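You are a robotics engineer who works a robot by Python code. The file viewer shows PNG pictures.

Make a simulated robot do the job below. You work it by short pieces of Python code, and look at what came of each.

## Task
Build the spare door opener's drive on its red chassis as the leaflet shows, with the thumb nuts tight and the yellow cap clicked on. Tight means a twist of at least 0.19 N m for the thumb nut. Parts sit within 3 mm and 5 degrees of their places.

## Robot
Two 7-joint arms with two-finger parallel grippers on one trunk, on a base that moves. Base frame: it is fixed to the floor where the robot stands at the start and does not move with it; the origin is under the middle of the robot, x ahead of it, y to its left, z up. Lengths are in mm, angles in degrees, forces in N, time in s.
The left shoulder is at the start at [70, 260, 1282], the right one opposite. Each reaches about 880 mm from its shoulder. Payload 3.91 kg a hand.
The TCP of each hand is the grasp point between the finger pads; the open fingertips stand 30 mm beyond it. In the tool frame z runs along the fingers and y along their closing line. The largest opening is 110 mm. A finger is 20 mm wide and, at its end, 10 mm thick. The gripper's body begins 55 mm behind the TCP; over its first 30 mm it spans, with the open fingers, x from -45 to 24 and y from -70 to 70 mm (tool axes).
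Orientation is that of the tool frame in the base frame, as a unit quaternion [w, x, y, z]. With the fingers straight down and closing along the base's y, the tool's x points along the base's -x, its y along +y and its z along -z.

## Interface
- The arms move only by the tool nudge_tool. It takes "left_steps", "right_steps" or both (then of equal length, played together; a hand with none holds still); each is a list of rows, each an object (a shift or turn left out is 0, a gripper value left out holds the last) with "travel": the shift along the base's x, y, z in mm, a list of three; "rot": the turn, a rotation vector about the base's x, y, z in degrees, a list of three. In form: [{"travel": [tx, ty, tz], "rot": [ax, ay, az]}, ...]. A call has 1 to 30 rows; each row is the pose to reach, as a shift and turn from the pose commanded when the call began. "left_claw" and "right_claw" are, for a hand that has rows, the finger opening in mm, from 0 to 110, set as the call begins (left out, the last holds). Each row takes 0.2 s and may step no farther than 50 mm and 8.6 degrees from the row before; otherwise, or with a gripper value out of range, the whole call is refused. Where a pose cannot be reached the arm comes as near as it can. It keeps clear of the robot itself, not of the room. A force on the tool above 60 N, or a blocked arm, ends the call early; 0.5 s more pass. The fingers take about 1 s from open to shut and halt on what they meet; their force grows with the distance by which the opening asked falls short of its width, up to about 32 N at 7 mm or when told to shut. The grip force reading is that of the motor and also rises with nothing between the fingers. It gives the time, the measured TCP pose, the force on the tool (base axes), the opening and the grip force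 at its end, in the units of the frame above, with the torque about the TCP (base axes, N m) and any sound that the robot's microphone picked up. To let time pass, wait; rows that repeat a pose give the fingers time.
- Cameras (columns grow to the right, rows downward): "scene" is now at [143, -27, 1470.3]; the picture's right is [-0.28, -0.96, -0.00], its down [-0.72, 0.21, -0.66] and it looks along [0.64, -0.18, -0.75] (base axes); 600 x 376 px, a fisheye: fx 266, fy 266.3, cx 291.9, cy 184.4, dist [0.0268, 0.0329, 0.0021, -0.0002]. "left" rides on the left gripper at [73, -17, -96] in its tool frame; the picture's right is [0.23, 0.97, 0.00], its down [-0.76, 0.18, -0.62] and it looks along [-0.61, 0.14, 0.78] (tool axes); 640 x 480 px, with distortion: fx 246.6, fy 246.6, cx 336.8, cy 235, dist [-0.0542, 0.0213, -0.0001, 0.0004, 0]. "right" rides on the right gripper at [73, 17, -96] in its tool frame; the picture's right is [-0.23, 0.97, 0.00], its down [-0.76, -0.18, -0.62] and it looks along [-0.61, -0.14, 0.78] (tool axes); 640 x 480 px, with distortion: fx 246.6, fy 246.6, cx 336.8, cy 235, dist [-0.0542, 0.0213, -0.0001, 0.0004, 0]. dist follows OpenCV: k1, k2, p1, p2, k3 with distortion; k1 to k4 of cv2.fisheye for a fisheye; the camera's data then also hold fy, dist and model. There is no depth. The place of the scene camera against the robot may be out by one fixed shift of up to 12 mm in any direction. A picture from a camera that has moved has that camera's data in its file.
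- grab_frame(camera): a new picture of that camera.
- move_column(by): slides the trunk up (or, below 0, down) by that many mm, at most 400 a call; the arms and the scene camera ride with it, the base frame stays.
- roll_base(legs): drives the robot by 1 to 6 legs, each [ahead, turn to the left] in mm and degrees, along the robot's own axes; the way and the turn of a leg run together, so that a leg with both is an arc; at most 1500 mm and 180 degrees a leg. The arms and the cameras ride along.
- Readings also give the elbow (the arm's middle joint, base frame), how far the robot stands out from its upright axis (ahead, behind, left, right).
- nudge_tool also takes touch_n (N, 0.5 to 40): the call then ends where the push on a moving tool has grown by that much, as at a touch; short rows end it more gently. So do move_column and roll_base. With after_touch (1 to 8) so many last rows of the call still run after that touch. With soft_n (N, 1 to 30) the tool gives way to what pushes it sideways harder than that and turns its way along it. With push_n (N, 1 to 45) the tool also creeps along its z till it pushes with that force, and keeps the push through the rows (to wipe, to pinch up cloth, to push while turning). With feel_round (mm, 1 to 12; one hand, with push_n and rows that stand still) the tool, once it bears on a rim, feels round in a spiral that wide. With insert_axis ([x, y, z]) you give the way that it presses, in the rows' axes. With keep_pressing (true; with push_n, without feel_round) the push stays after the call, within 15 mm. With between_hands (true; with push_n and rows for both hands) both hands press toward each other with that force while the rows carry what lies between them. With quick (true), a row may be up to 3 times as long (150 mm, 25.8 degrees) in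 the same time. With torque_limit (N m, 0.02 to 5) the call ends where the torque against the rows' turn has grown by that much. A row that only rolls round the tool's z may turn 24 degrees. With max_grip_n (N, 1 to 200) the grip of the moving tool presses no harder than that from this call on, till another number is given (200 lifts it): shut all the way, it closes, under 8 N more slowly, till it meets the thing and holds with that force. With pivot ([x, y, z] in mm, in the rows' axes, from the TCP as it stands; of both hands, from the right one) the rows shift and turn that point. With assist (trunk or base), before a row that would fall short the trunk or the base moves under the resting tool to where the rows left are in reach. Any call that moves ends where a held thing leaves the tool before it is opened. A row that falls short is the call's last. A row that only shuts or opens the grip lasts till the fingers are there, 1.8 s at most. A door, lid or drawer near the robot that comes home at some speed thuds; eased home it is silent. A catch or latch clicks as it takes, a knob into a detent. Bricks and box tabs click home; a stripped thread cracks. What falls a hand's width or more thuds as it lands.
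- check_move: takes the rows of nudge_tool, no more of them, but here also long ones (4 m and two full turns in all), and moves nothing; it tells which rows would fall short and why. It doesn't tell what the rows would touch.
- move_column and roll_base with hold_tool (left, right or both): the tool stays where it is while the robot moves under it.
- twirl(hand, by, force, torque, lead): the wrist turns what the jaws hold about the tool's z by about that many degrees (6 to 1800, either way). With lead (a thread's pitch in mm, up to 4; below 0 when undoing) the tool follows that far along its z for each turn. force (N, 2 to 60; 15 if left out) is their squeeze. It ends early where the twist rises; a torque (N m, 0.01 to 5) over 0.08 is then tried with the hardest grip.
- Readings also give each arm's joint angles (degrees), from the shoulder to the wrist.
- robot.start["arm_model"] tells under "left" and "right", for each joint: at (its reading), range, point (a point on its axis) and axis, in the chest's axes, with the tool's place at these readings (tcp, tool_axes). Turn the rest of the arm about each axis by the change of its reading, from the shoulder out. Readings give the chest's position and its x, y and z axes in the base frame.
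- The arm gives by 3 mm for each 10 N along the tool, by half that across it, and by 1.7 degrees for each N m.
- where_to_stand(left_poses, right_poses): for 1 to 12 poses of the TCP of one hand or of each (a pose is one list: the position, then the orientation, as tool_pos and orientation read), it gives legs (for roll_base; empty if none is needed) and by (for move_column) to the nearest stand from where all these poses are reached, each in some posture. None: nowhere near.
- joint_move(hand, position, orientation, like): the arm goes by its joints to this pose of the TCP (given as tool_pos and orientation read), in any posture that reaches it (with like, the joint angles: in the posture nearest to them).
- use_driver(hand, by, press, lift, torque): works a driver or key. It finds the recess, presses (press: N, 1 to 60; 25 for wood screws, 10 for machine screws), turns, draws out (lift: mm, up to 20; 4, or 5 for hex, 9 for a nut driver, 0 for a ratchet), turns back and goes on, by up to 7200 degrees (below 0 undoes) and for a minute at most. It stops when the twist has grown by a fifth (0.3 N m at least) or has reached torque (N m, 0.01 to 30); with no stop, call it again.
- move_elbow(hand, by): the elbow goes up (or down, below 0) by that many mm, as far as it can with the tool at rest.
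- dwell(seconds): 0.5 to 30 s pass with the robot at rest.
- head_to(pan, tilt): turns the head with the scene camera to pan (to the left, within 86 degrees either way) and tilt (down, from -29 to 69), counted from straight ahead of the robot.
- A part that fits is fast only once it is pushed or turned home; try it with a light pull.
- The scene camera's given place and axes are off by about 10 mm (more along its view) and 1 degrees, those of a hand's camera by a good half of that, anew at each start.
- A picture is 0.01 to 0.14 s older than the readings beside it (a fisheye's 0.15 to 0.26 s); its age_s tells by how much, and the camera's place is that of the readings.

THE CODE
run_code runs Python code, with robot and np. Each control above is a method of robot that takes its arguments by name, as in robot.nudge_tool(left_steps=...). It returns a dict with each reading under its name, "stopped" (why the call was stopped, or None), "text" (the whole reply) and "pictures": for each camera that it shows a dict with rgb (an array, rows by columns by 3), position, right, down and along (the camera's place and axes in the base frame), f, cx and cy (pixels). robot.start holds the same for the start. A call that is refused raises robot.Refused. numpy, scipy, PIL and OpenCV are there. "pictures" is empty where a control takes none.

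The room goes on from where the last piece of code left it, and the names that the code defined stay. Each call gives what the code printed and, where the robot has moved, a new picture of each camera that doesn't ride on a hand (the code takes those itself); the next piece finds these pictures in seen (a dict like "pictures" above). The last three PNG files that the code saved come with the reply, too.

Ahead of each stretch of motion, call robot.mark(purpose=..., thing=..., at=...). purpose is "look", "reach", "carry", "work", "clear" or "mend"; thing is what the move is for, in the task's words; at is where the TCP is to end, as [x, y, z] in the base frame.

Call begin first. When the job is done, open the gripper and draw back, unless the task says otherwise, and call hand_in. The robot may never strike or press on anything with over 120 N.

Request:
begin()

```text
The code runs in /workdir/runs/start0.
time_s: 0.0
left_tool_pos: [315.8, -23.1, 1213.7]
left_orientation: [0.0, 0.0, 1.0, -0.001]
left_contact_force: [0.0, -0.4, -1.2]
left_wrist_torque: [-0.02, -0.02, -0.03]
left_grip_width: 109.9
left_grip_force: 0.1
left_joint angles: [131.2, -1.5, -89.8, 120.0, -65.5, 34.2, -140.7]
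left_elbow: [352.1, 219.5, 1529.4]
right_tool_pos: [325.9, -499.6, 1201.0]
right_orientation: [0.001, 0.0, 1.0, 0.0]
right_contact_force: [0.1, -0.3, 0.6]
right_wrist_torque: [0.05, 0.0, -0.03]
right_grip_width: 110.2
right_grip_force: 0.0
right_joint angles: [1.5, 121.3, 8.6, 126.0, -77.8, 30.8, 131.4]
right_elbow: [94.2, -579.9, 1479.7]
trunk travel left (down, up): [-792.0, 148.0]
robot x, y, heading: [1.0, 2.5, -0.1]
stands out: [436.0, 284.0, 323.0, 665.0]
chest position: [0.9, -0.8, 1281.6]
chest axes: [[1.0, 0.0, -0.0001], [0.0, 1.0, 0.0002], [0.0001, -0.0002, 1.0]]
head pan, tilt: [-16.0, 48.3]
at 0 s; pictures: scene
```

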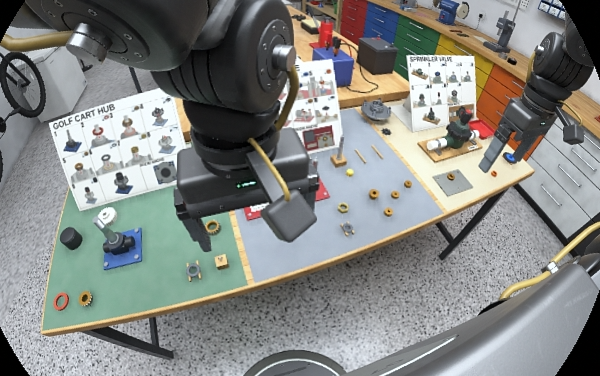

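```python
from PIL import Image
import cv2
print(robot.start.keys())
print(robot.start["arm_model"])
def save(p,name,s=2,crop=None):
    im=Image.fromarray(p['rgb'])
    if crop: im=im.crop(crop)
    im=im.resize((int(im.width*s),int(im.height*s)),Image.LANCZOS); im.save(name)
P={}
for c in ['scene','left','right']:
    r=robot.grab_frame(camera=c); P[c]=r['pictures'][c]; save(P[c],c+'.png')
    print({k:v for k,v in P[c].items() if k!='rgb'})
print(r.keys())
```

```text
dict_keys(['stopped', 'text', 'time_s', 'left_tool_pos', 'left_orientation', 'left_contact_force', 'left_wrist_torque', 'left_grip_width', 'left_grip_force', 'left_joint angles', 'left_elbow', 'right_tool_pos', 'right_orientation', 'right_contact_force', 'right_wrist_torque', 'right_grip_width', 'right_grip_force', 'right_joint angles', 'right_elbow', 'trunk travel left (down, up)', 'robot x, y, heading', 'stands out', 'chest position', 'chest axes', 'head pan, tilt', 'pictures', 'arm_model'])
{'left': {'at': [131.17, -1.54, -89.84, 120.01, -65.52, 34.18, -140.71], 'range': [[-66.0, 170.0], [-23.0, 147.0], [-147.0, 147.0], [2.0, 144.0], [-84.0, 84.0], [-115.0, 115.0], [-172.0, 172.0]], 'point': [[69.9, 188.1, 0.0], [69.9, 260.5, 0.0], [155.3, 257.4, 74.7], [353.9, 219.3, 248.6], [282.0, 5.3, 186.5], [315.7, -22.3, 122.4], [315.7, -22.3, 67.4]], 'axis': [[0.0, -1.0, 0.0002], [-0.6584, 0.0002, 0.7527], [-0.7524, 0.0268, -0.6582], [0.6583, -0.003, -0.7527], [-0.6405, 0.5231, -0.5622], [0.6327, 0.7744, -0.0002], [-0.0002, 0.0005, 1.0]], 'slides': [False, False, False, False, False, False, False], 'tcp': [315.8, -22.4, -67.6], 'tool_axes': [[-1.0, -0.0007, -0.0002], [-0.0007, 1.0, -0.0005], [0.0002, -0.0005, -1.0]]}, 'right': {'at': [1.51, 121.35, 8.63, 125.99, -77.84, 30.77, 131.35], 'range': [[-66.0, 170.0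], [-23.0, 147.0], [-147.0, 147.0], [2.0, 144.0], [-84.0, 84.0], [-115.0, 115.0], [-172.0, 172.0]], 'point': [[69.9, -187.5, 0.1], [69.9, -259.8, 0.1], [68.3, -356.8, 59.2], [95.2, -580.5, 201.8], [299.6, -469.4, 175.6], [325.8, -499.2, 109.0], [325.8, -499.2, 54.0]], 'axis': [[0.0, -1.0, 0.0002], [-0.9997, 0.0, -0.0264], [-0.0138, -0.8539, 0.5203], [-0.1723, 0.5146, 0.84], [0.5677, -0.645, 0.5115], [0.7506, 0.6607, 0.0], [0.0, 0.0001, -1.0]], 'slides': [False, False, False, False, False, False, False], 'tcp': [325.8, -499.2, -81.0], 'tool_axes': [[-1.0, 0.0, 0.0], [0.0, 1.0, 0.0001], [0.0, 0.0001, -1.0]]}}
{'position': array([ 143. ,  -27. , 1470.3]), 'right': array([-2.758e-01, -9.612e-01, -2.000e-04]), 'down': array([-0.7179,  0.2061, -0.6649]), 'along': array([ 0.6392, -0.1832, -0.7469]), 'f': 266.0, 'cx': 291.9, 'cy': 184.4, 'fy': 266.3, 'dist': array([ 0.0268,  0.0329,  0.0021, -0.0002]), 'model': 'fisheye', 'age_s': 0.231}
{'position': array([ 242.6,  -41.1, 1309.7]), 'right': array([-2.274e-01,  9.738e-01,  6.000e-04]), 'down': array([0.7606, 0.1773, 0.6246]), 'along': array([ 0.6081,  0.1425, -0.7809]), 'f': 246.6, 'cx': 336.8, 'cy': 235.0, 'fy': 246.6, 'dist': array([-0.0542,  0.0213, -0.0001,  0.0004,  0.    ]), 'model': 'radial', 'age_s': 0.033}
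{'position': array([ 253. , -483.3, 1296.3]), 'right': array([0.2274, 0.9739, 0.0016]), 'down': array([ 0.7615, -0.1788,  0.623 ]), 'along': array([ 0.607 , -0.1404, -0.7822]), 'f': 246.6, 'cx': 336.8, 'cy': 235.0, 'fy': 246.6, 'dist': array([-0.0542,  0.0213, -0.0001,  0.0004,  0.    ]), 'model': 'radial', 'age_s': 0.054}
dict_keys(['stopped', 'text', 'taken', 'pictures'])
at 0 s; pictures: scene.png, left.png, right.png
```

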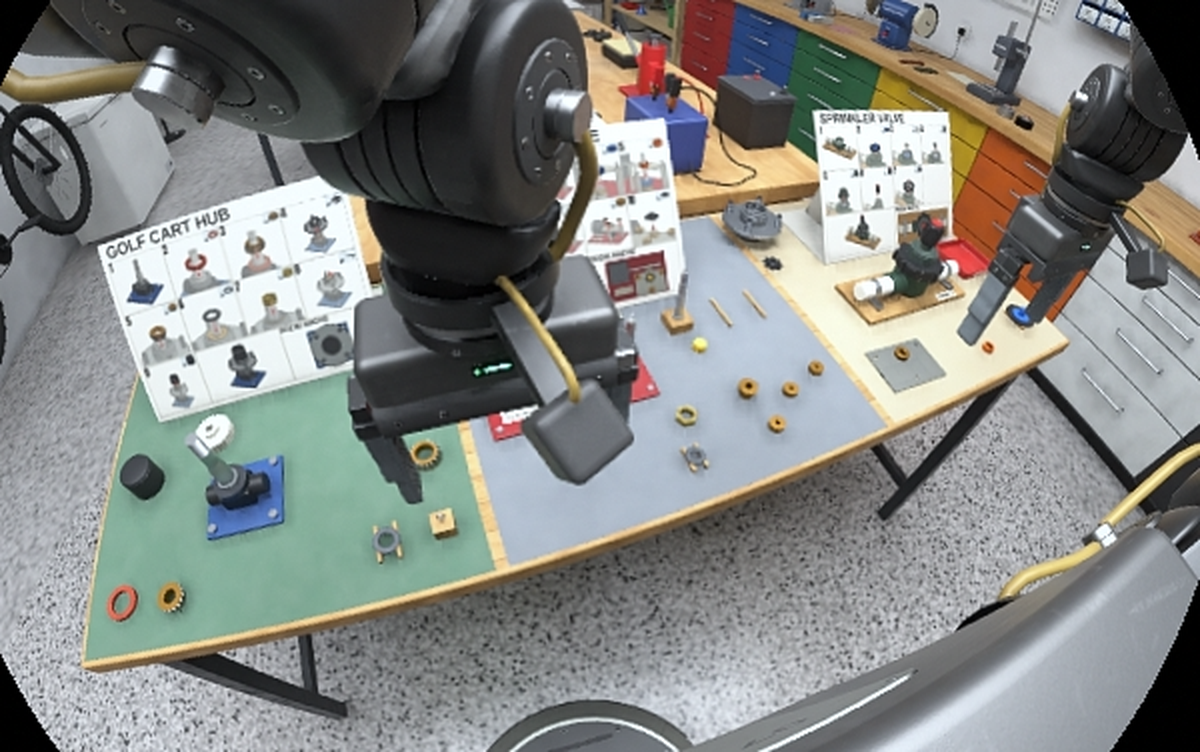

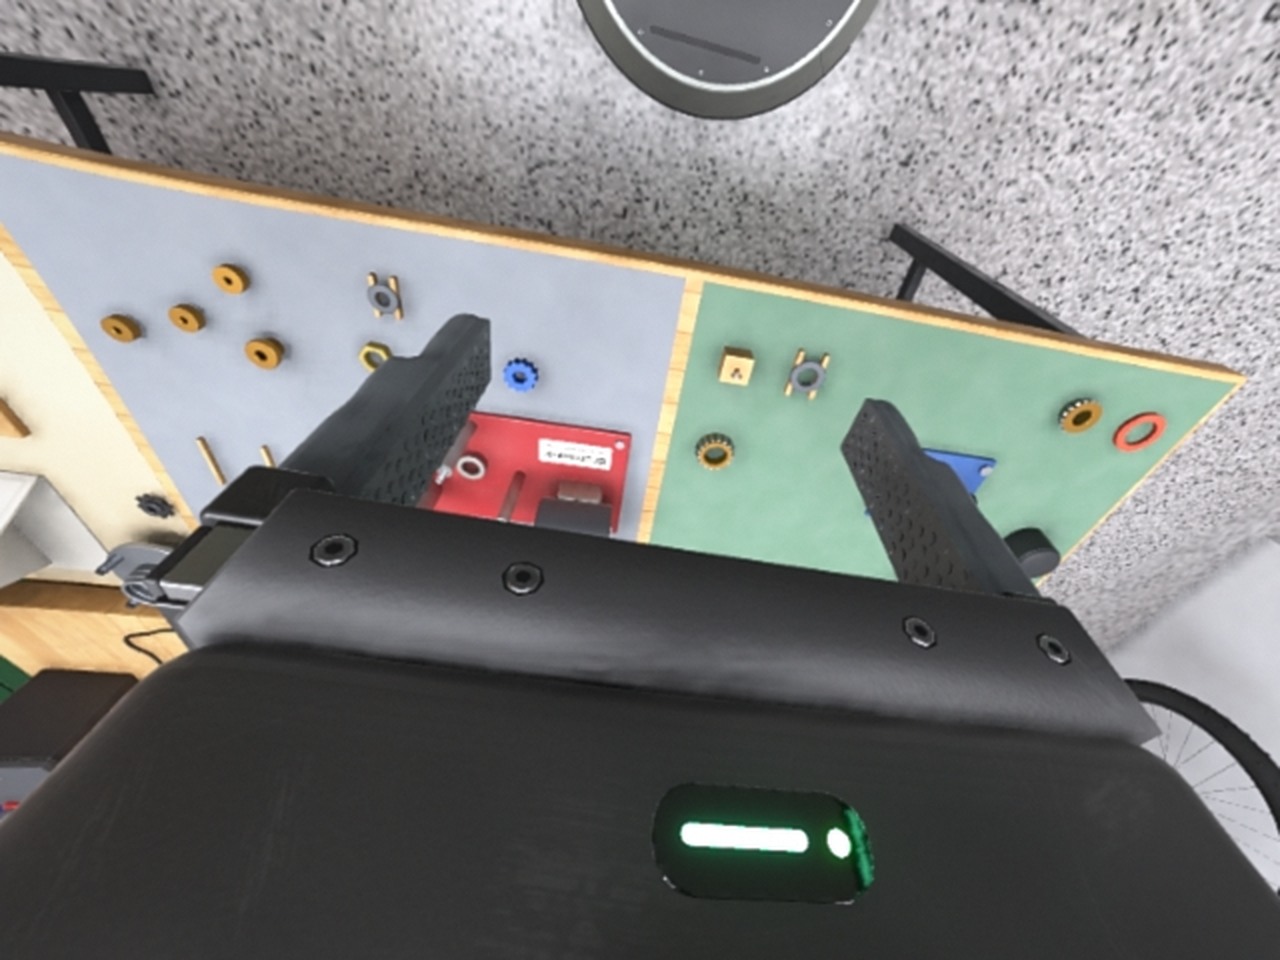

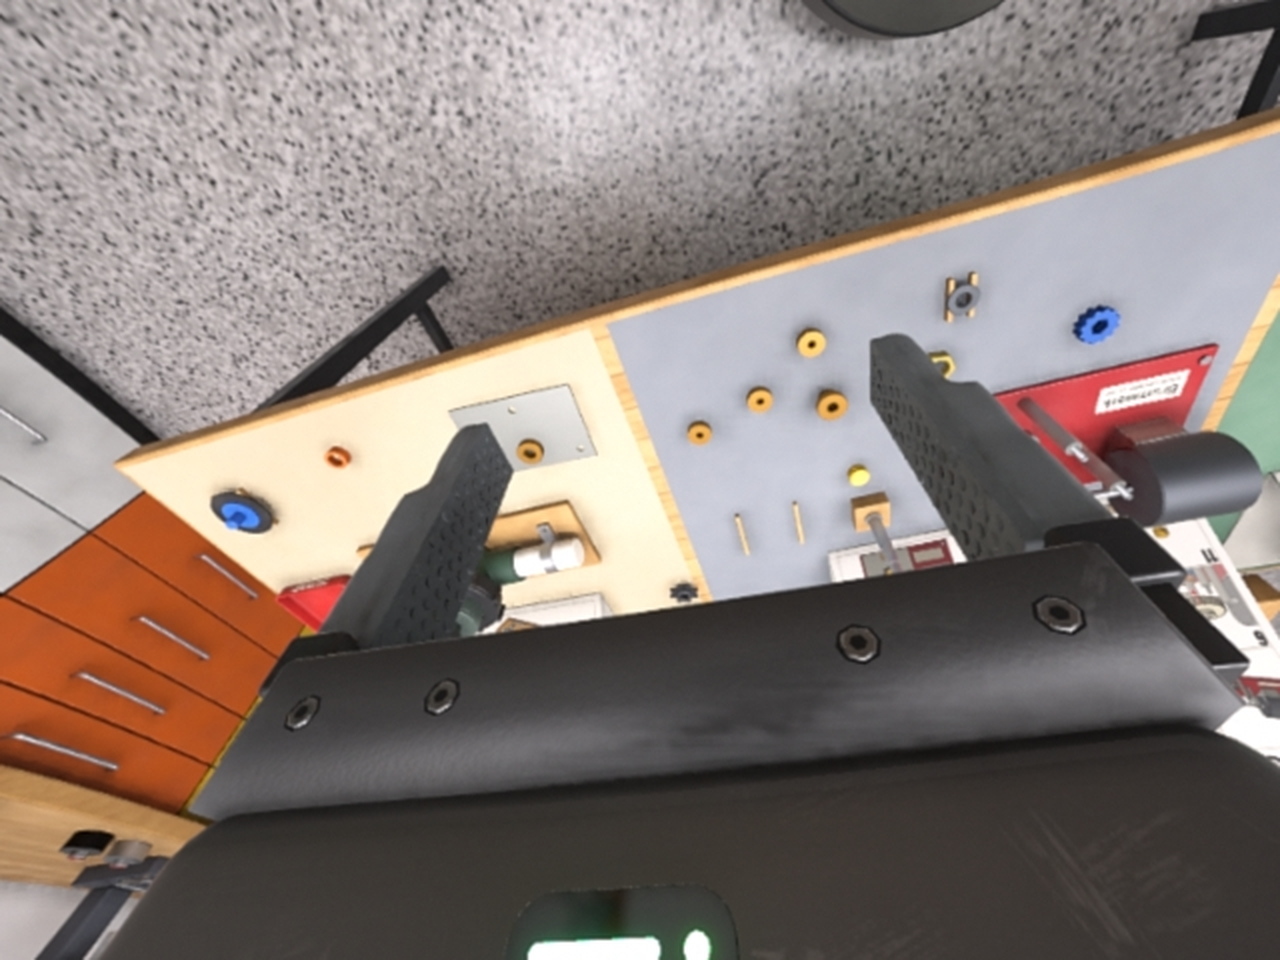

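```python
from scipy.spatial.transform import Rotation as Rot
np.set_printoptions(precision=1,suppress=True,linewidth=150)
def Kof(p): return np.array([[p['f'],0,p['cx']],[0,p['fy'],p['cy']],[0,0,1.]])
def Rof(p): 
    R=np.array([p['right'],p['down'],p['along']],float).T
    u,s,vt=np.linalg.svd(R); return u@vt
def ray(p,uv):
    uv=np.array(uv,float).reshape(-1,1,2)
    if p['model']=='fisheye': n=cv2.fisheye.undistortPoints(uv,Kof(p),np.array(p['dist'],float))
    else: n=cv2.undistortPointsIter(uv,Kof(p),np.array(p['dist'],float),None,None,(3,100,1e-9))
    n=n.reshape(-1,2); d=np.c_[n,np.ones(len(n))]@Rof(p).T
    d/=np.linalg.norm(d,axis=1)[:,None]
    return d[0] if len(d)==1 else d
def proj(p,X):
    X=np.array(X,float).reshape(-1,3); c=(X-p['position'])@Rof(p)
    if p['model']=='fisheye': uv,_=cv2.fisheye.projectPoints(c.reshape(-1,1,3),np.zeros(3),np.zeros(3),Kof(p),np.array(p['dist'],float))
    else: uv,_=cv2.projectPoints(c.reshape(-1,1,3),np.zeros(3),np.zeros(3),Kof(p),np.array(p['dist'],float))
    uv=uv.reshape(-1,2); return uv[0] if len(uv)==1 else uv
def onz(p,uv,z):
    d=ray(p,uv); o=np.array(p['position'],float)
    if d.ndim==1: return o+d*(z-o[2])/d[2]
    return o+d*((z-o[2])/d[:,2])[:,None]
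def tri(obs):
    A=np.zeros((3,3));b=np.zeros(3)
    for p,uv in obs:
        d=ray(p,uv);M=np.eye(3)-np.outer(d,d);A+=M;b+=M@p['position']
    X=np.linalg.solve(A,b)
    return X,[np.round(proj(p,X)-uv,1) for p,uv in obs]
S,L,R=P['scene'],P['left'],P['right']
P0=dict(P)
h=lambda *a:(np.array(a)+.5)/2-.5
for n,s,l,r in [('nutA',(777,423),(229,277),(812,342)),('nutB',(790,388),(185,317),(761,399)),('nutC',(816,367),(119,328),(700,433)),('nutD',(748,386),(263,352),(832,404)),('washer',(695,456),(383,297),(963,298)),('hex',(686,413),(375,356),(940,364))]:
    print(n,tri([(S,h(*s)),(L,h(*l)),(R,h(*r))]))
print('blue',tri([(L,h(521,375)),(R,h(1098,325))]))
print('screw',tri([(L,h(620,445)),(R,h(1206,359))]))
save(S,'s1.png',5,(230,40,460,290))
```

```text
nutA (array([ 466.3, -402.4,  874.1]), [array([-0.4,  3.9]), array([-3.3,  3.7]), array([0.2, 1.4])])
nutB (array([ 516.8, -455.5,  873.7]), [array([-0.1,  4. ]), array([-2.9,  3.8]), array([0.2, 1.7])])
nutC (array([ 543.7, -522.6,  872.2]), [array([-0.2,  3.6]), array([-3. ,  3.6]), array([0.1, 1.6])])
nutD (array([ 534.8, -388.2,  879.9]), [array([-0.3,  4.2]), array([-2.9,  3.7]), array([0.2, 1.9])])
washer (array([ 455.1, -268.4,  871.3]), [array([-0.4,  3.5]), array([-2.6,  3. ]), array([0.3, 1.4])])
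hex (array([ 518.9, -282.8,  873.4]), [array([0.1, 4.8]), array([-2.4,  3.7]), array([0.5, 2.6])])
blue (array([ 507.2, -138.3,  864.3]), [array([-0.2,  1.1]), array([-0.1, -1.2])])
screw (array([567.4, -26.7, 867.3]), [array([-0.1,  0.7]), array([-0.1, -0.7])])
at 0 s; pictures: s1.png
```

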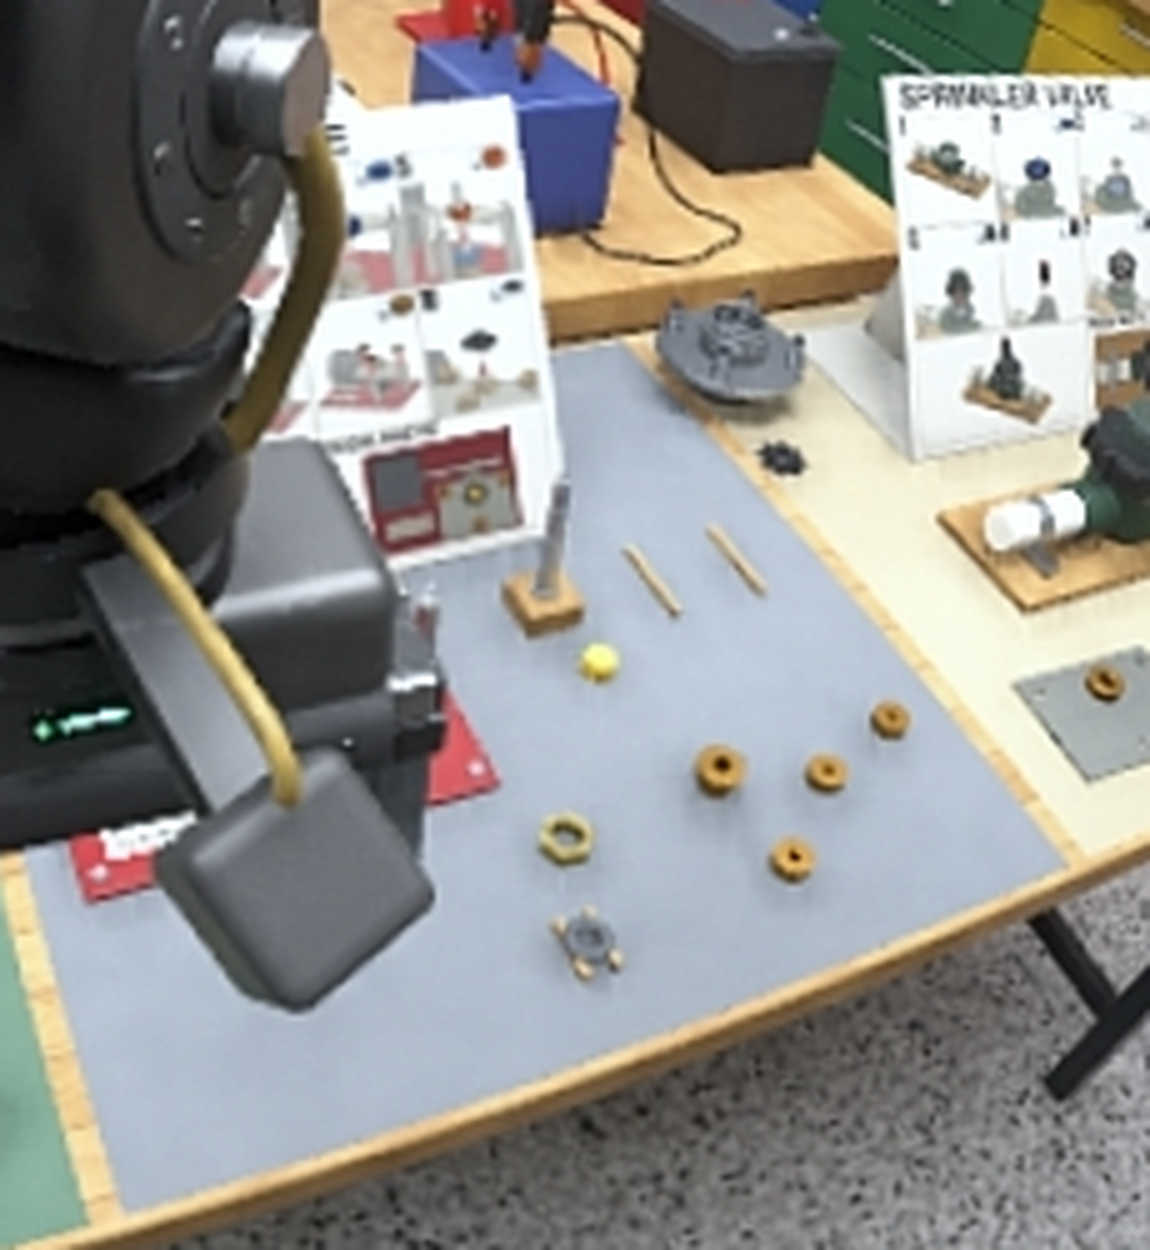

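```python
s5=lambda u,v:(230+(u+.5)/5-.5,40+(v+.5)/5-.5)
print('leaf BR',onz(S,s5(548,537),865), onz(R,h(830,552),860), tri([(S,s5(548,537)),(R,h(830,552))]))
for z in [1050,1100,1150]: print('leaf TR',onz(S,s5(510,97),z))
print('golf BL',onz(S,h(160,421),865),'BR?',onz(S,h(350,371),865))
for z in [1050,1100,1150]: print('golf TL',onz(S,h(98,245),z))
print('shaft block',onz(S,s5(545,595),885), onz(R,h(872,515),880))
print('plate',onz(S,h(903,353),880), onz(R,h(530,452),875))
print('sprocket',onz(S,s5(783,458),870), onz(R,h(683,593),865))
save(R,'r1.png',4,(400,130,640,380))
save(L,'l1.png',4,(170,120,340,290))
```

```text
leaf BR [ 785.2 -385.6  865. ] [ 771.6 -393.5  860. ] (array([ 792.4, -391.1,  850.1]), [array([0.1, 1.6]), array([0.2, 2.2])])
leaf TR [1129.3 -482.2 1050. ]
leaf TR [1012. -428. 1100.]
leaf TR [ 894.7 -373.9 1150. ]
golf BL [747.  549.4 865. ] BR? [761.8 188.9 865. ]
golf TL [1082.8  701.8 1050. ]
golf TL [ 971.   615.1 1100. ]
golf TL [ 859.2  528.4 1150. ]
shaft block [ 710.1 -348.4  885. ] [ 694.2 -347.   880. ]
plate [ 533.1 -708.1  880. ] [ 520.3 -702.6  875. ]
sprocket [ 822.5 -605.8  870. ] [ 804.  -598.5  865. ]
at 0 s; pictures: r1.png, l1.png
```

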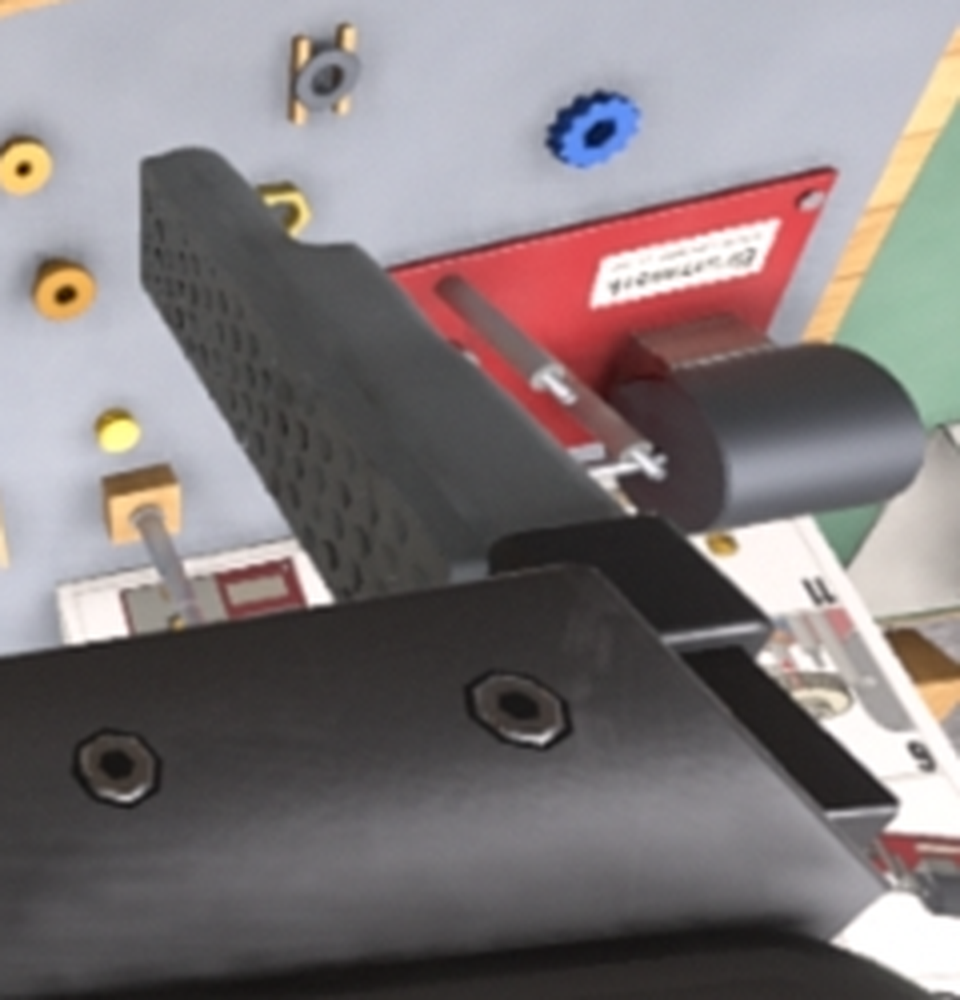

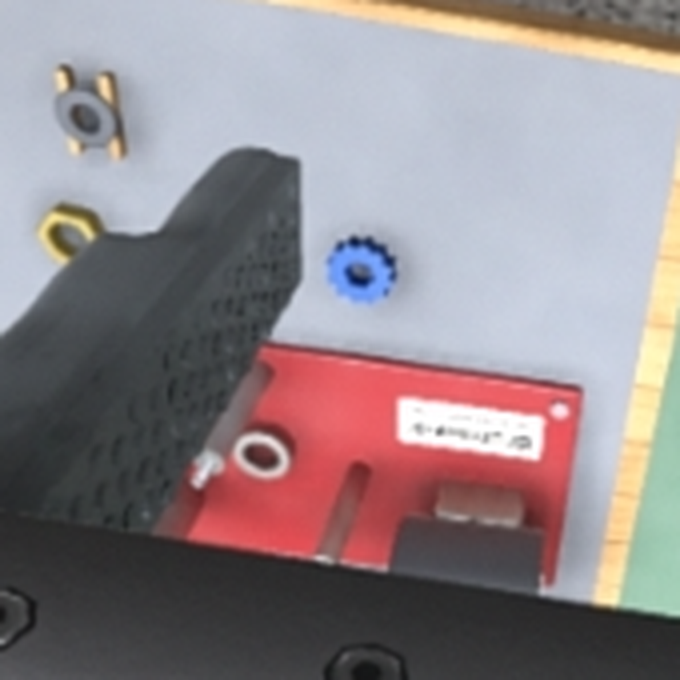

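```python
from scipy.spatial.transform import Slerp
ST=dict(robot.start)
def q2R(q): return Rot.from_quat([q[1],q[2],q[3],q[0]])
def R2q(R):
    q=R.as_quat(); return [float(q[3]),float(q[0]),float(q[1]),float(q[2])]
def pose(h): return np.array(ST[h+'_tool_pos'],float), q2R(ST[h+'_orientation'])
DOWN=q2R([0,0,1,0])
def ori(yaw=0,pitch=0,roll=0):
    # pitch>0: fingers lean forward (away from camera side)
    return Rot.from_euler('z',yaw,degrees=True)*Rot.from_euler('y',-pitch,degrees=True)*Rot.from_euler('x',roll,degrees=True)*DOWN
CMD={'left':pose('left'),'right':pose('right')}
def upd(r,hs=('left','right'),quiet=False):
    for k,v in r.items():
        if k not in('pictures',): ST[k]=v
    if not quiet:
        print('t',r.get('time_s'),'stopped:',r.get('stopped'))
        for h in hs:
            print(' ',h,r.get(h+'_tool_pos'),r.get(h+'_orientation'),'F',r.get(h+'_contact_force'),'T',r.get(h+'_wrist_torque'),'w',r.get(h+'_grip_width'),r.get(h+'_grip_force'),'J',r.get(h+'_joint angles'))
        known=('time_s','left_','right_','trunk','robot x','stands','chest','head pan')
        for l in r['text'].split('\n'):
            if not l.startswith(known): print('   |',l)
    return r
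def plan(h,wps,step=40,rstep=7.5,blend=30,start=None,ease=True):
    p0,R0=start or CMD[h]
    ps=[p0]+[np.array(w[0],float) for w in wps]; Rs=[R0]
    for w in wps: Rs.append(w[1] if len(w)>1 and w[1] is not None else Rs[-1])
    # dense path with rounded corners
    pts=[];ss=[]
    n=len(ps)-1
    Ls=[max(np.linalg.norm(ps[i+1]-ps[i]),1e-6) for i in range(n)]
    bl=[0]+[min(blend,.45*Ls[i-1],.45*Ls[i]) for i in range(1,n)]+[0]
    for i in range(n):
        a=bl[i]/Ls[i]; b=1-bl[i+1]/Ls[i]
        for t in np.linspace(a,b,60): pts.append(ps[i]+t*(ps[i+1]-ps[i])); ss.append(i+t)
        if i<n-1:
            A=ps[i]+b*(ps[i+1]-ps[i]); c=bl[i+1]/Ls[i+1]; C=ps[i+1]+c*(ps[i+2]-ps[i+1])
            for t in np.linspace(0,1,20)[1:-1]:
                pts.append((1-t)**2*A+2*t*(1-t)*ps[i+1]+t*t*C); ss.append((1-t)**2*(i+b)+2*t*(1-t)*(i+1)+t*t*(i+1+c))
    pts=np.array(pts); ss=np.clip(ss,0,n); sl=Slerp(np.arange(n+1),Rot.concatenate(Rs)); RR=sl(ss)
    dp=np.linalg.norm(np.diff(pts,axis=0),axis=1); dr=np.degrees((RR[1:]*RR[:-1].inv()).magnitude())
    cost=np.r_[0,np.cumsum(np.maximum(dp/step,dr/rstep)+1e-9)]
    N=max(1,int(np.ceil(cost[-1]-1e-3)))
    w=np.ones(N)
    if ease and cost[-1]>1:
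        N=int(np.ceil(cost[-1]+1.1)); w=np.ones(N); w[0]=.55; w[-1]=.35
    u=np.cumsum(w)/w.sum()*cost[-1]
    rows=[]
    for c in u:
        p=np.array([np.interp(c,cost,pts[:,k]) for k in range(3)]); Rr=sl(np.interp(c,cost,ss))
        rows.append({'travel':[float(x) for x in p-p0],'rot':[float(x) for x in (Rr*R0.inv()).as_rotvec(degrees=True)]})
    return rows,(ps[-1],Rs[-1])
def chk(h,wps,**k):
    rows,_=plan(h,wps,**k); r=robot.check_move(**{h+'_steps':rows}); print(len(rows),'rows:',r['text'])
def go(h,wps,claw=None,step=40,rstep=7.5,blend=30,ease=True,quiet=False,**kw):
    rows,end=plan(h,wps,step,rstep,blend,ease=ease)
    while rows:
        a={h+'_steps':rows[:30]}
        if claw is not None: a[h+'_claw']=claw
        r=upd(robot.nudge_tool(**a,**kw),(h,),quiet)
        if r['stopped'] or len(rows)<=30: break
        t0=np.array(rows[29]['travel']); r0=Rot.from_rotvec(rows[29]['rot'],degrees=True)
        rows=[{'travel':list(np.array(x['travel'])-t0),'rot':list((Rot.from_rotvec(x['rot'],degrees=True)*r0.inv()).as_rotvec(degrees=True))} for x in rows[30:]]
    if r['stopped'] or 'push_n' in kw or 'soft_n' in kw: CMD[h]=pose(h)
    else: CMD[h]=end
    return r
PICS=[]
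def shot(c):
    p=robot.grab_frame(camera=c)['pictures'][c]; p['cam']=c
    p['poses']={h:pose(h) for h in('left','right')}; p['w']={h:ST[h+'_grip_width'] for h in('left','right')}; p['id']=len(PICS)
    PICS.append(p); return p
def avgshot(c,n=6):
    p=shot(c); acc=p['rgb'].astype(float)
    for i in range(n-1): acc+=robot.grab_frame(camera=c)['pictures'][c]['rgb']
    p['rgb']=np.clip(acc/n+.5,0,255).astype(np.uint8); return p
chk('left',[([660,-150,1115],ori(-10,45))])
chk('left',[([640,-130,1115],ori(-15,45))])
```

```text
11 rows: left hand would fall short: row 9, 10, 11 (row 9: the arm would meet the robot's body; short by 36.0 mm and 4.0 degrees; another posture of the arm reaches the last pose; with assist the robot looks for a place from which the rows are in reach)
10 rows: left hand would fall short: row 9, 10 (row 9: the arm would meet the robot's body; short by 43.0 mm and 6.0 degrees; another posture of the arm reaches the last pose; with assist the robot looks for a place from which the rows are in reach)
at 0 s; pictures: scene
```

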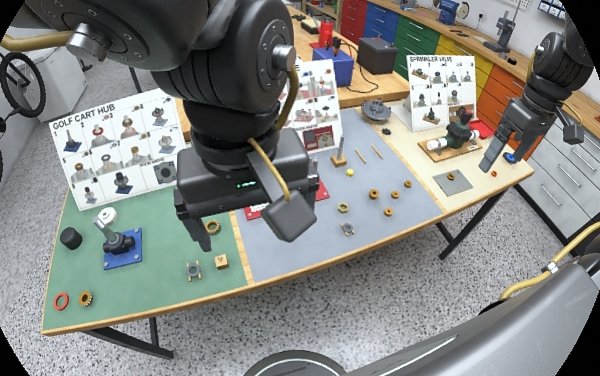

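```python
AM=robot.start['arm_model']
def fk(h,q):
    m=AM[h]; R=Rot.identity(); t=np.zeros(3); pts=[]
    for i in range(7):
        p=np.array(m['point'][i]); pts.append(R.apply(p)+t)
        Ri=Rot.from_rotvec(np.array(m['axis'][i])*np.radians(q[i]-m['at'][i]))
        t=R.apply(p-Ri.apply(p))+t; R=R*Ri
    return R.apply(m['tcp'])+t, R*Rot.from_matrix(np.array(m['tool_axes']).T), np.array(pts)
for w in [([660,-180,1115],ori(8,45)),([660,-190,1115],ori(15,45))]: chk('right',[w])
for w in [([470,60,1040],ori(-55,50)),([450,120,1080],ori(-60,40)),([400,200,1150],ori(-55,20)),([400,220,1200],ori(0,0))]: chk('left',[w])
```

```text
13 rows: right hand would fall short: row 12, 13 (row 12: joint 1, 2 at its end (1 is at the shoulder); short by 31.0 mm and 3.0 degrees; another posture of the arm reaches the last pose; with assist the robot looks for a place from which the rows are in reach)
13 rows: right hand would fall short: row 13 (row 13: joint 1, 2 at its end (1 is at the shoulder); short by 13.0 mm and 1.0 degrees; another posture of the arm reaches the last pose; with assist the robot looks for a place from which the rows are in reach)
11 rows: left hand would fall short: row 7, 8, 9, 10, 11 (row 7: joint 7 at its end (1 is at the shoulder); short by 22.0 mm and 6.0 degrees; another posture of the arm reaches the last pose; with assist the robot looks for a place from which the rows are in reach)
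11 rows: left hand would fall short: row 6, 7, 8, 9, 10, 11 (row 6: joint 5, 7 at its end (1 is at the shoulder); short by 11.0 mm and 3.0 degrees; another posture of the arm reaches the last pose; with assist the robot looks for a place from which the rows are in reach)
9 rows: left hand would fall short: row 5, 6, 7, 8, 9 (row 5: joint 7 at its end (1 is at the shoulder); short by 16.0 mm and 4.0 degrees; another posture of the arm reaches the last pose; with assist the robot looks for a place from which the rows are in reach)
8 rows: left hand would fall short: row 8 (row 8: joint 7 at its end (1 is at the shoulder); short by 10.0 mm and 0.0 degrees; the last pose is in reach with the trunk moved by 50.0 mm; with assist the robot looks for a place from which the rows are in reach)
at 0 s; pictures: scene
```

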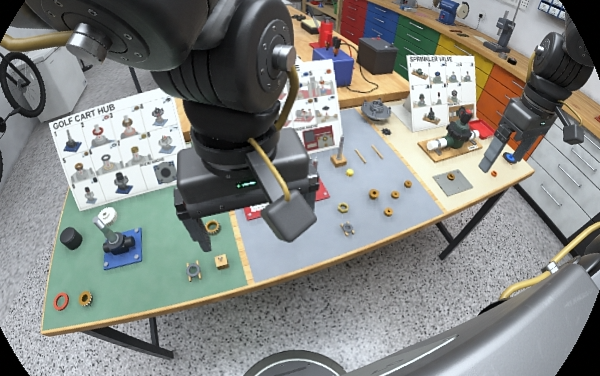

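```python
from scipy.optimize import least_squares
def rodr(a,th):
    K=np.array([[0,-a[2],a[1]],[a[2],0,-a[0]],[-a[1],a[0],0]]); return np.eye(3)+np.sin(th)*K+(1-np.cos(th))*K@K
AMn={h:{k:np.array(v,float) for k,v in AM[h].items()} for h in AM}
for h_ in AMn: AMn[h_]['axis']/=np.linalg.norm(AMn[h_]['axis'],axis=1)[:,None]
def fk(h,q):
    m=AMn[h]; R=np.eye(3); t=np.zeros(3); pts=[]
    for i in range(7):
        p=m['point'][i]; pts.append(R@p+t)
        Ri=rodr(m['axis'][i],np.radians(q[i]-m['at'][i])); t=R@(p-Ri@p)+t; R=R@Ri
    return R@m['tcp']+t, R@m['tool_axes'].T, np.array(pts)
def ik(h,pos,R,q0=None,chest=None,n=4,wq=None):
    chest=np.array(ST['chest position'] if chest is None else chest,float); rg=AMn[h]['range']; mid=rg.mean(1); hw=(rg[:,1]-rg[:,0])/2; Rm=R.as_matrix()
    def f(q):
        p,Rq,_=fk(h,q); e=Rot.from_matrix(Rq@Rm.T).as_rotvec()
        return np.r_[p+chest-pos,e*200,3*((q-mid)/hw)**3 if wq is None else wq*(q-q0)]
    best=None; rs=np.random.RandomState(0)
    for k in range(n if q0 is None else 1):
        s=least_squares(f,np.clip(q0,rg[:,0]+.1,rg[:,1]-.1) if q0 is not None else mid+hw*rs.uniform(-.7,.7,7),bounds=(rg[:,0],rg[:,1]),max_nfev=80)
        if best is None or s.cost<best.cost: best=s
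    q=best.x
    return q,float(np.linalg.norm(best.fun[:6])),fk(h,q)[2][3]+chest
for pos in [(630,-190,930),(466,-402,890),(525,-705,890)]:
    for yaw in [0,45,90,135,180,225,270,315]:
        q,e,el=ik('right',np.array(pos),ori(yaw)); print(pos,yaw,q,round(e,1),el)
print(ik('right',np.array([660,-190,1115]),ori(15,45)))
```

```text
(630, -190, 930) 0 [  90.6   13.2 -114.3   62.3  -68.6   11.5  141.2] 0.0 [ 445.9 -319.2 1272.8]
(630, -190, 930) 45 [  92.2   12.6 -118.6   63.6  -65.4   14.1   98.5] 0.0 [ 446.4 -316.6 1281.5]
(630, -190, 930) 90 [  92.6   12.5 -119.4   63.9  -64.7   14.6   54. ] 0.0 [ 446.5 -316.  1283.2]
(630, -190, 930) 135 [  92.6   12.5 -119.4   63.9  -64.7   14.6    9. ] 0.0 [ 446.5 -316.  1283.3]
(630, -190, 930) 180 [  92.6   12.5 -119.4   63.9  -64.7   14.6  -36. ] 0.0 [ 446.5 -316.  1283.3]
(630, -190, 930) 225 [  92.7   12.4 -119.8   64.   -64.4   14.8  -80.8] 0.0 [ 446.5 -315.7 1284. ]
(630, -190, 930) 270 [  93.7   12.  -122.3   64.7  -62.3   16.3 -124.3] 0.0 [ 446.7 -313.7 1289.2]
(630, -190, 930) 315 [  97.1   10.2 -131.7   67.4  -54.1   21.1 -163.5] 0.1 [ 447.1 -304.5 1308. ]
(466, -402, 890) 0 [  86.    54.2 -111.4  102.1  -66.3   -7.3  136.8] 0.0 [ 314.  -550.8 1253.3]
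(466, -402, 890) 45 [  87.1   54.  -113.2  102.3  -65.3   -6.9   92.1] 0.0 [ 315.5 -549.9 1257. ]
(466, -402, 890) 90 [  87.2   53.9 -113.5  102.3  -65.1   -6.9   47.2] 0.0 [ 315.7 -549.8 1257.6]
(466, -402, 890) 135 [  87.2   53.9 -113.5  102.3  -65.1   -6.9    2.2] 0.0 [ 315.7 -549.8 1257.6]
(466, -402, 890) 180 [  87.2   53.9 -113.5  102.3  -65.1   -6.9  -42.8] 0.0 [ 315.7 -549.8 1257.6]
(466, -402, 890) 225 [  87.4   53.9 -113.7  102.3  -65.    -6.8  -87.8] 0.0 [ 315.9 -549.6 1258.1]
(466, -402, 890) 270 [ -66.   147.     9.   108.2  -19.5    2.6 -118.4] 14.7 [ 375.6 -462.6 1384. ]
(466, -402, 890) 315 [ 62.4  55.6 -73.7  97.5 -84.  -14.6 172. ] 10.3 [ 286.2 -556.  1179.2]
(525, -705, 890) 0 [ 48.3  40.7  29.1  29.1 -39.4 -88.5  -9.2] 0.0 [ 295.6 -519.  1117.8]
(525, -705, 890) 45 [  80.4   44.2 -145.6   22.4  -46.    50.1   48.4] 0.3 [ 346.2 -511.9 1209.4]
(525, -705, 890) 90 [  80.4   44.2 -145.6   22.4  -45.9   50.1    3.4] 0.3 [ 346.1 -511.9 1209.4]
(525, -705, 890) 135 [  51.4   43.2   23.6   22.6  -45.5  -83.6 -137.6] 0.1 [ 297.4 -528.9 1137.3]
(525, -705, 890) 180 [ 54.1  33.5  24.   27.1  41.6 -87.1  98.1] 0.0 [ 337.3 -480.  1123.6]
(525, -705, 890) 225 [ 52.9  33.5  23.8  29.   39.5 -88.4  55.3] 0.0 [ 334.2 -479.8 1118.1]
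(525, -705, 890) 270 [ 52.8  33.5  23.8  29.1  39.3 -88.5  10.4] 0.0 [ 333.9 -479.8 1117.7]
(525, -705, 890) 315 [  62.    48.1 -147.     2.    15.9   74.2 -172. ] 58.5 [ 293.1 -530.9 1134.3]
(array([ 96.8,  36.4, -93.7, 103.9, -59.3, -29.5, 135.8]), 0.04581221550862628, array([ 391.9, -460.1, 1317.8]))
at 0 s; pictures: none, as the robot has not moved
```

```python
def preview(h,q1):
    q0=np.array(ST[h+'_joint angles']); c=np.array(ST['chest position'])
    for t in np.linspace(0,1,7):
        p,R,pts=fk(h,q0+t*(q1-q0)); print('  ',p+c,np.round(R[:,2],2),'elbow',pts[3]+c)
qL,e,el=ik('left',np.array([455,50,1085]),ori(-58,42),n=10); print(qL,e,el); preview('left',qL)
qR,e,el=ik('right',np.array([655,-195,1120]),ori(10,45),n=10); print(qR,e,el); preview('right',qR)
print('golf post',onz(S,h(240,490),880))
```

```text
[ 96.2  31.7 -96.6 133.  -51.1 -25.9 125.8] 0.06143797042904805 [ 407.4  432.1 1314.9]
   [ 316.7  -23.3 1214.4] [ 0. -0. -1.] elbow [ 354.7  218.8 1530.4]
   [ 345.9  -23.7 1196.7] [ 0.  -0.2 -1. ] elbow [ 380.6  255.3 1501. ]
   [ 373.2  -20.2 1177.6] [ 0.1 -0.3 -0.9] elbow [ 400.4  291.9 1467.3]
   [ 398.5  -12.  1157.1] [ 0.1 -0.4 -0.9] elbow [ 413.4  328.2 1430.3]
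   [ 421.2    2.1 1134.9] [ 0.2 -0.5 -0.8] elbow [ 418.9  363.9 1391.6]
   [ 440.4   22.6 1110.8] [ 0.3 -0.6 -0.8] elbow [ 416.9  398.7 1352.6]
   [ 455.   50. 1085.] [ 0.3 -0.6 -0.7] elbow [ 407.4  432.1 1314.9]
[100.4  34.9 -97.8 105.5 -61.8 -30.9 145.1] 0.06186631807553906 [ 394.2 -451.8 1336.7]
   [ 326.6 -499.8 1200.2] [-0.  0. -1.] elbow [  96.1 -581.5 1483.1]
   [ 347.5 -523.7 1141.8] [ 0.2  0.1 -1. ] elbow [  67.4 -624.1 1391.4]
   [ 397.6 -500.3 1079.9] [ 0.3  0.3 -0.9] elbow [  92.2 -639.3 1299.5]
   [ 468.7 -434.8 1040.3] [ 0.4  0.3 -0.9] elbow [ 161.9 -626.4 1236.3]
   [ 541.9 -346.2 1035.6] [ 0.4  0.3 -0.8] elbow [ 253.9 -587.7 1221.2]
   [ 604.  -259.5 1063.3] [ 0.5  0.3 -0.8] elbow [ 339.8 -527.5 1258.4]
   [ 655. -195. 1120.] [ 0.7  0.1 -0.7] elbow [ 394.2 -451.8 1336.7]
golf post [564.  353.4 880. ]
at 0 s; pictures: none, as the robot has not moved
```

```python
def jm(h,pos,R,like=None):
    a={} if like is None else {'like':[float(x) for x in like]}
    r=upd(robot.joint_move(hand=h,position=[float(x) for x in pos],orientation=R2q(R),**a),(h,))
    CMD[h]=pose(h) if r['stopped'] else (np.array(pos,float),R); return r
robot.mark(purpose='look',thing='leaflet and red chassis',at=[455,50,1085])
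jm('left',[455,50,1085],ori(-58,42),qL)
S=avgshot('scene');L=avgshot('left');S1,L1=S,L
save(S,'s1.png',5,(150,40,400,260)); save(L,'l1.png',2)
```

```text
t 5.3 stopped: None
  left [455.0, 49.1, 1085.5] [0.313, 0.454, 0.816, -0.173] F [1.0, -1.0, -0.5] T [0.01, 0.0, -0.01] w 109.9 0.1 J [94.3, 31.6, -93.7, 132.8, -53.8, -25.6, 125.9]
at 5 s; pictures: scene, s1.png, l1.png
```

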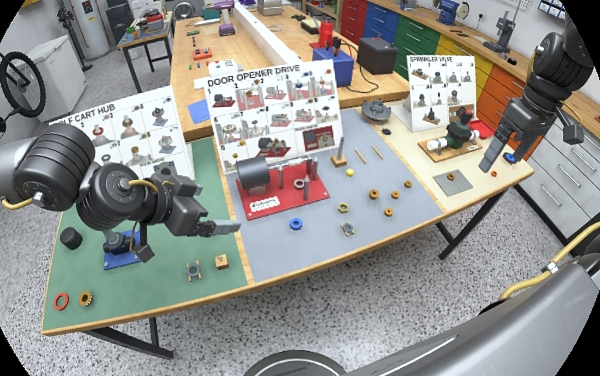

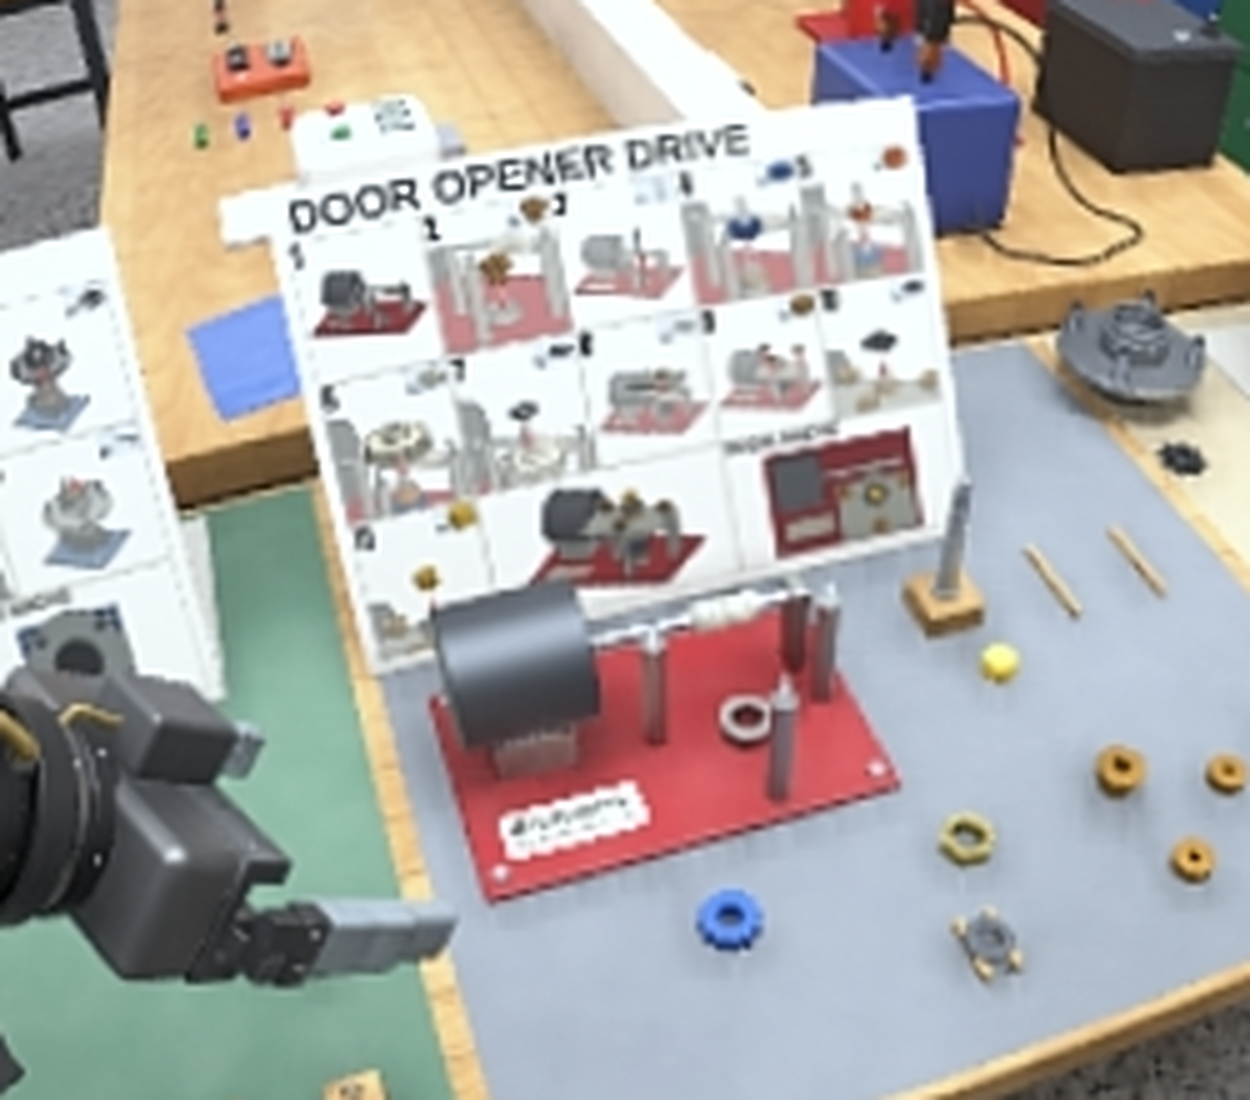

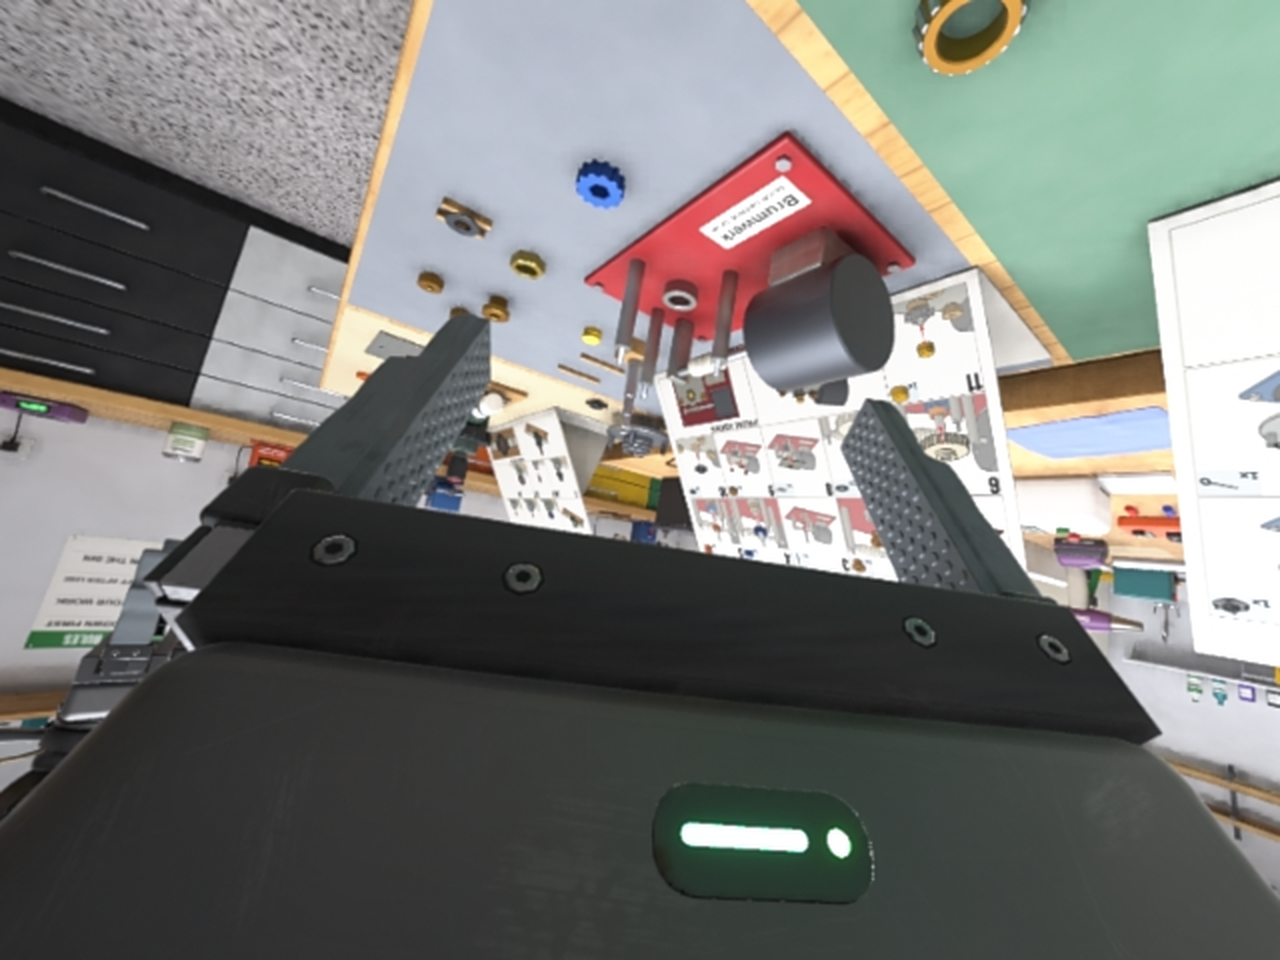

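```python
s5=lambda u,v:(150+(u+.5)/5-.5,40+(v+.5)/5-.5)
print('BL',tri([(S,s5(378,672)),(L,h(977,268))]))
print('BR',tri([(S,s5(948,537)),(L,h(655,376)),(P0['right'],h(830,552))]))
for z in [1130,1150,1170]: print('TL',onz(S,s5(262,187),z),'TR',onz(S,s5(910,97),z))
print('boss',tri([(S,s5(747,716)),(L,h(680,299))]))
print('post front',tri([(S,s5(785,680)),(L,h(620,363))]))
print('post left',tri([(S,s5(652,628)),(L,h(715,376))]))
print('shaft top',tri([(S,s5(963,478)),(L,h(627,428))]))
print('motor front top',tri([(S,s5(440,615)),(L,h(872,372))]))
def campose(h,pos,R):
    p=dict(P0[h]); p0,R0=np.array(robot.start[h+'_tool_pos']),q2R(robot.start[h+'_orientation']); D=R*R0.inv()
    p['position']=np.array(pos)+D.apply(P0[h]['position']-p0)
    for k in('right','down','along'): p[k]=D.apply(P0[h][k])
    return p
```

```text
BL (array([780.6,  17.4, 840.7]), [array([1.2, 1.4]), array([2.7, 2.6])])
BR (array([ 777.1, -390.8,  859.7]), [array([2.1, 2.3]), array([2.2, 1.4]), array([1.1, 1.1])])
TL [ 934.7   33.5 1130. ] TR [ 941.8 -395.5 1130. ]
TL [ 888.2   29.9 1150. ] TR [ 894.9 -373.8 1150. ]
TL [ 841.7   26.4 1170. ] TR [ 848.  -352.2 1170. ]
boss (array([ 647.3, -196.6,  869.7]), [array([0.9, 2.4]), array([2.3, 3.4])])
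post front (array([ 596.2, -200.2,  953.5]), [array([1. , 2.3]), array([2.4, 3.1])])
post left (array([ 654.3, -142.4,  954.2]), [array([1.1, 1.9]), array([2.3, 2.8])])
shaft top (array([ 725.7, -362.2,  957.8]), [array([1.3, 2.4]), array([2.1, 2.6])])
motor front top (array([705.3, -29.9, 951.1]), [array([1. , 1.1]), array([2., 2.])])
at 5 s; pictures: none, as the robot has not moved
```

```python
tp=[705,-205,1120]
qR,e,el=ik('right',np.array(tp),ori(9,43),n=10); print(qR,e,el); preview('right',qR)
robot.mark(purpose='look',thing='leaflet',at=tp)
try:
    jm('right',tp,ori(9,43),qR)
    R=avgshot('right',8); R2=R
    Image.fromarray(R['rgb'][:340][::-1,::-1]).resize((1600,850),Image.LANCZOS).save('r1.png')
except robot.Refused as ex: print(ex)
```

```text
[ 97.   32.4 -93.2  91.3 -61.  -26.3 134.3] 0.04159400472133586 [ 404.9 -436.8 1321.2]
   [ 327.3 -500.1 1200.5] [ 0.  0. -1.] elbow [  96.2 -581.3 1483.2]
   [ 355.8 -528.8 1145.5] [ 0.2  0.2 -1. ] elbow [  69.3 -624.5 1389.4]
   [ 411.5 -513.3 1082.8] [ 0.3  0.3 -0.9] elbow [  95.6 -639.1 1295.3]
   [ 489.1 -453.9 1038.6] [ 0.4  0.3 -0.8] elbow [ 166.6 -624.1 1229.7]
   [ 571.3 -366.9 1028.9] [ 0.4  0.3 -0.8] elbow [ 260.1 -582.1 1211.8]
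   [ 644.2 -277.  1056. ] [ 0.5  0.3 -0.8] elbow [ 348.  -517.5 1245.9]
   [ 705. -205. 1120.] [ 0.7  0.1 -0.7] elbow [ 404.9 -436.8 1321.2]
t 9.1 stopped: None
  right [704.1, -205.8, 1119.7] [0.364, -0.07, 0.928, 0.029] F [0.5, -0.3, 0.1] T [0.03, 0.02, -0.03] w 110.2 0.1 J [94.7, 32.4, -89.1, 90.5, -63.2, -27.5, 132.8]
at 9 s; pictures: scene, r1.png
```

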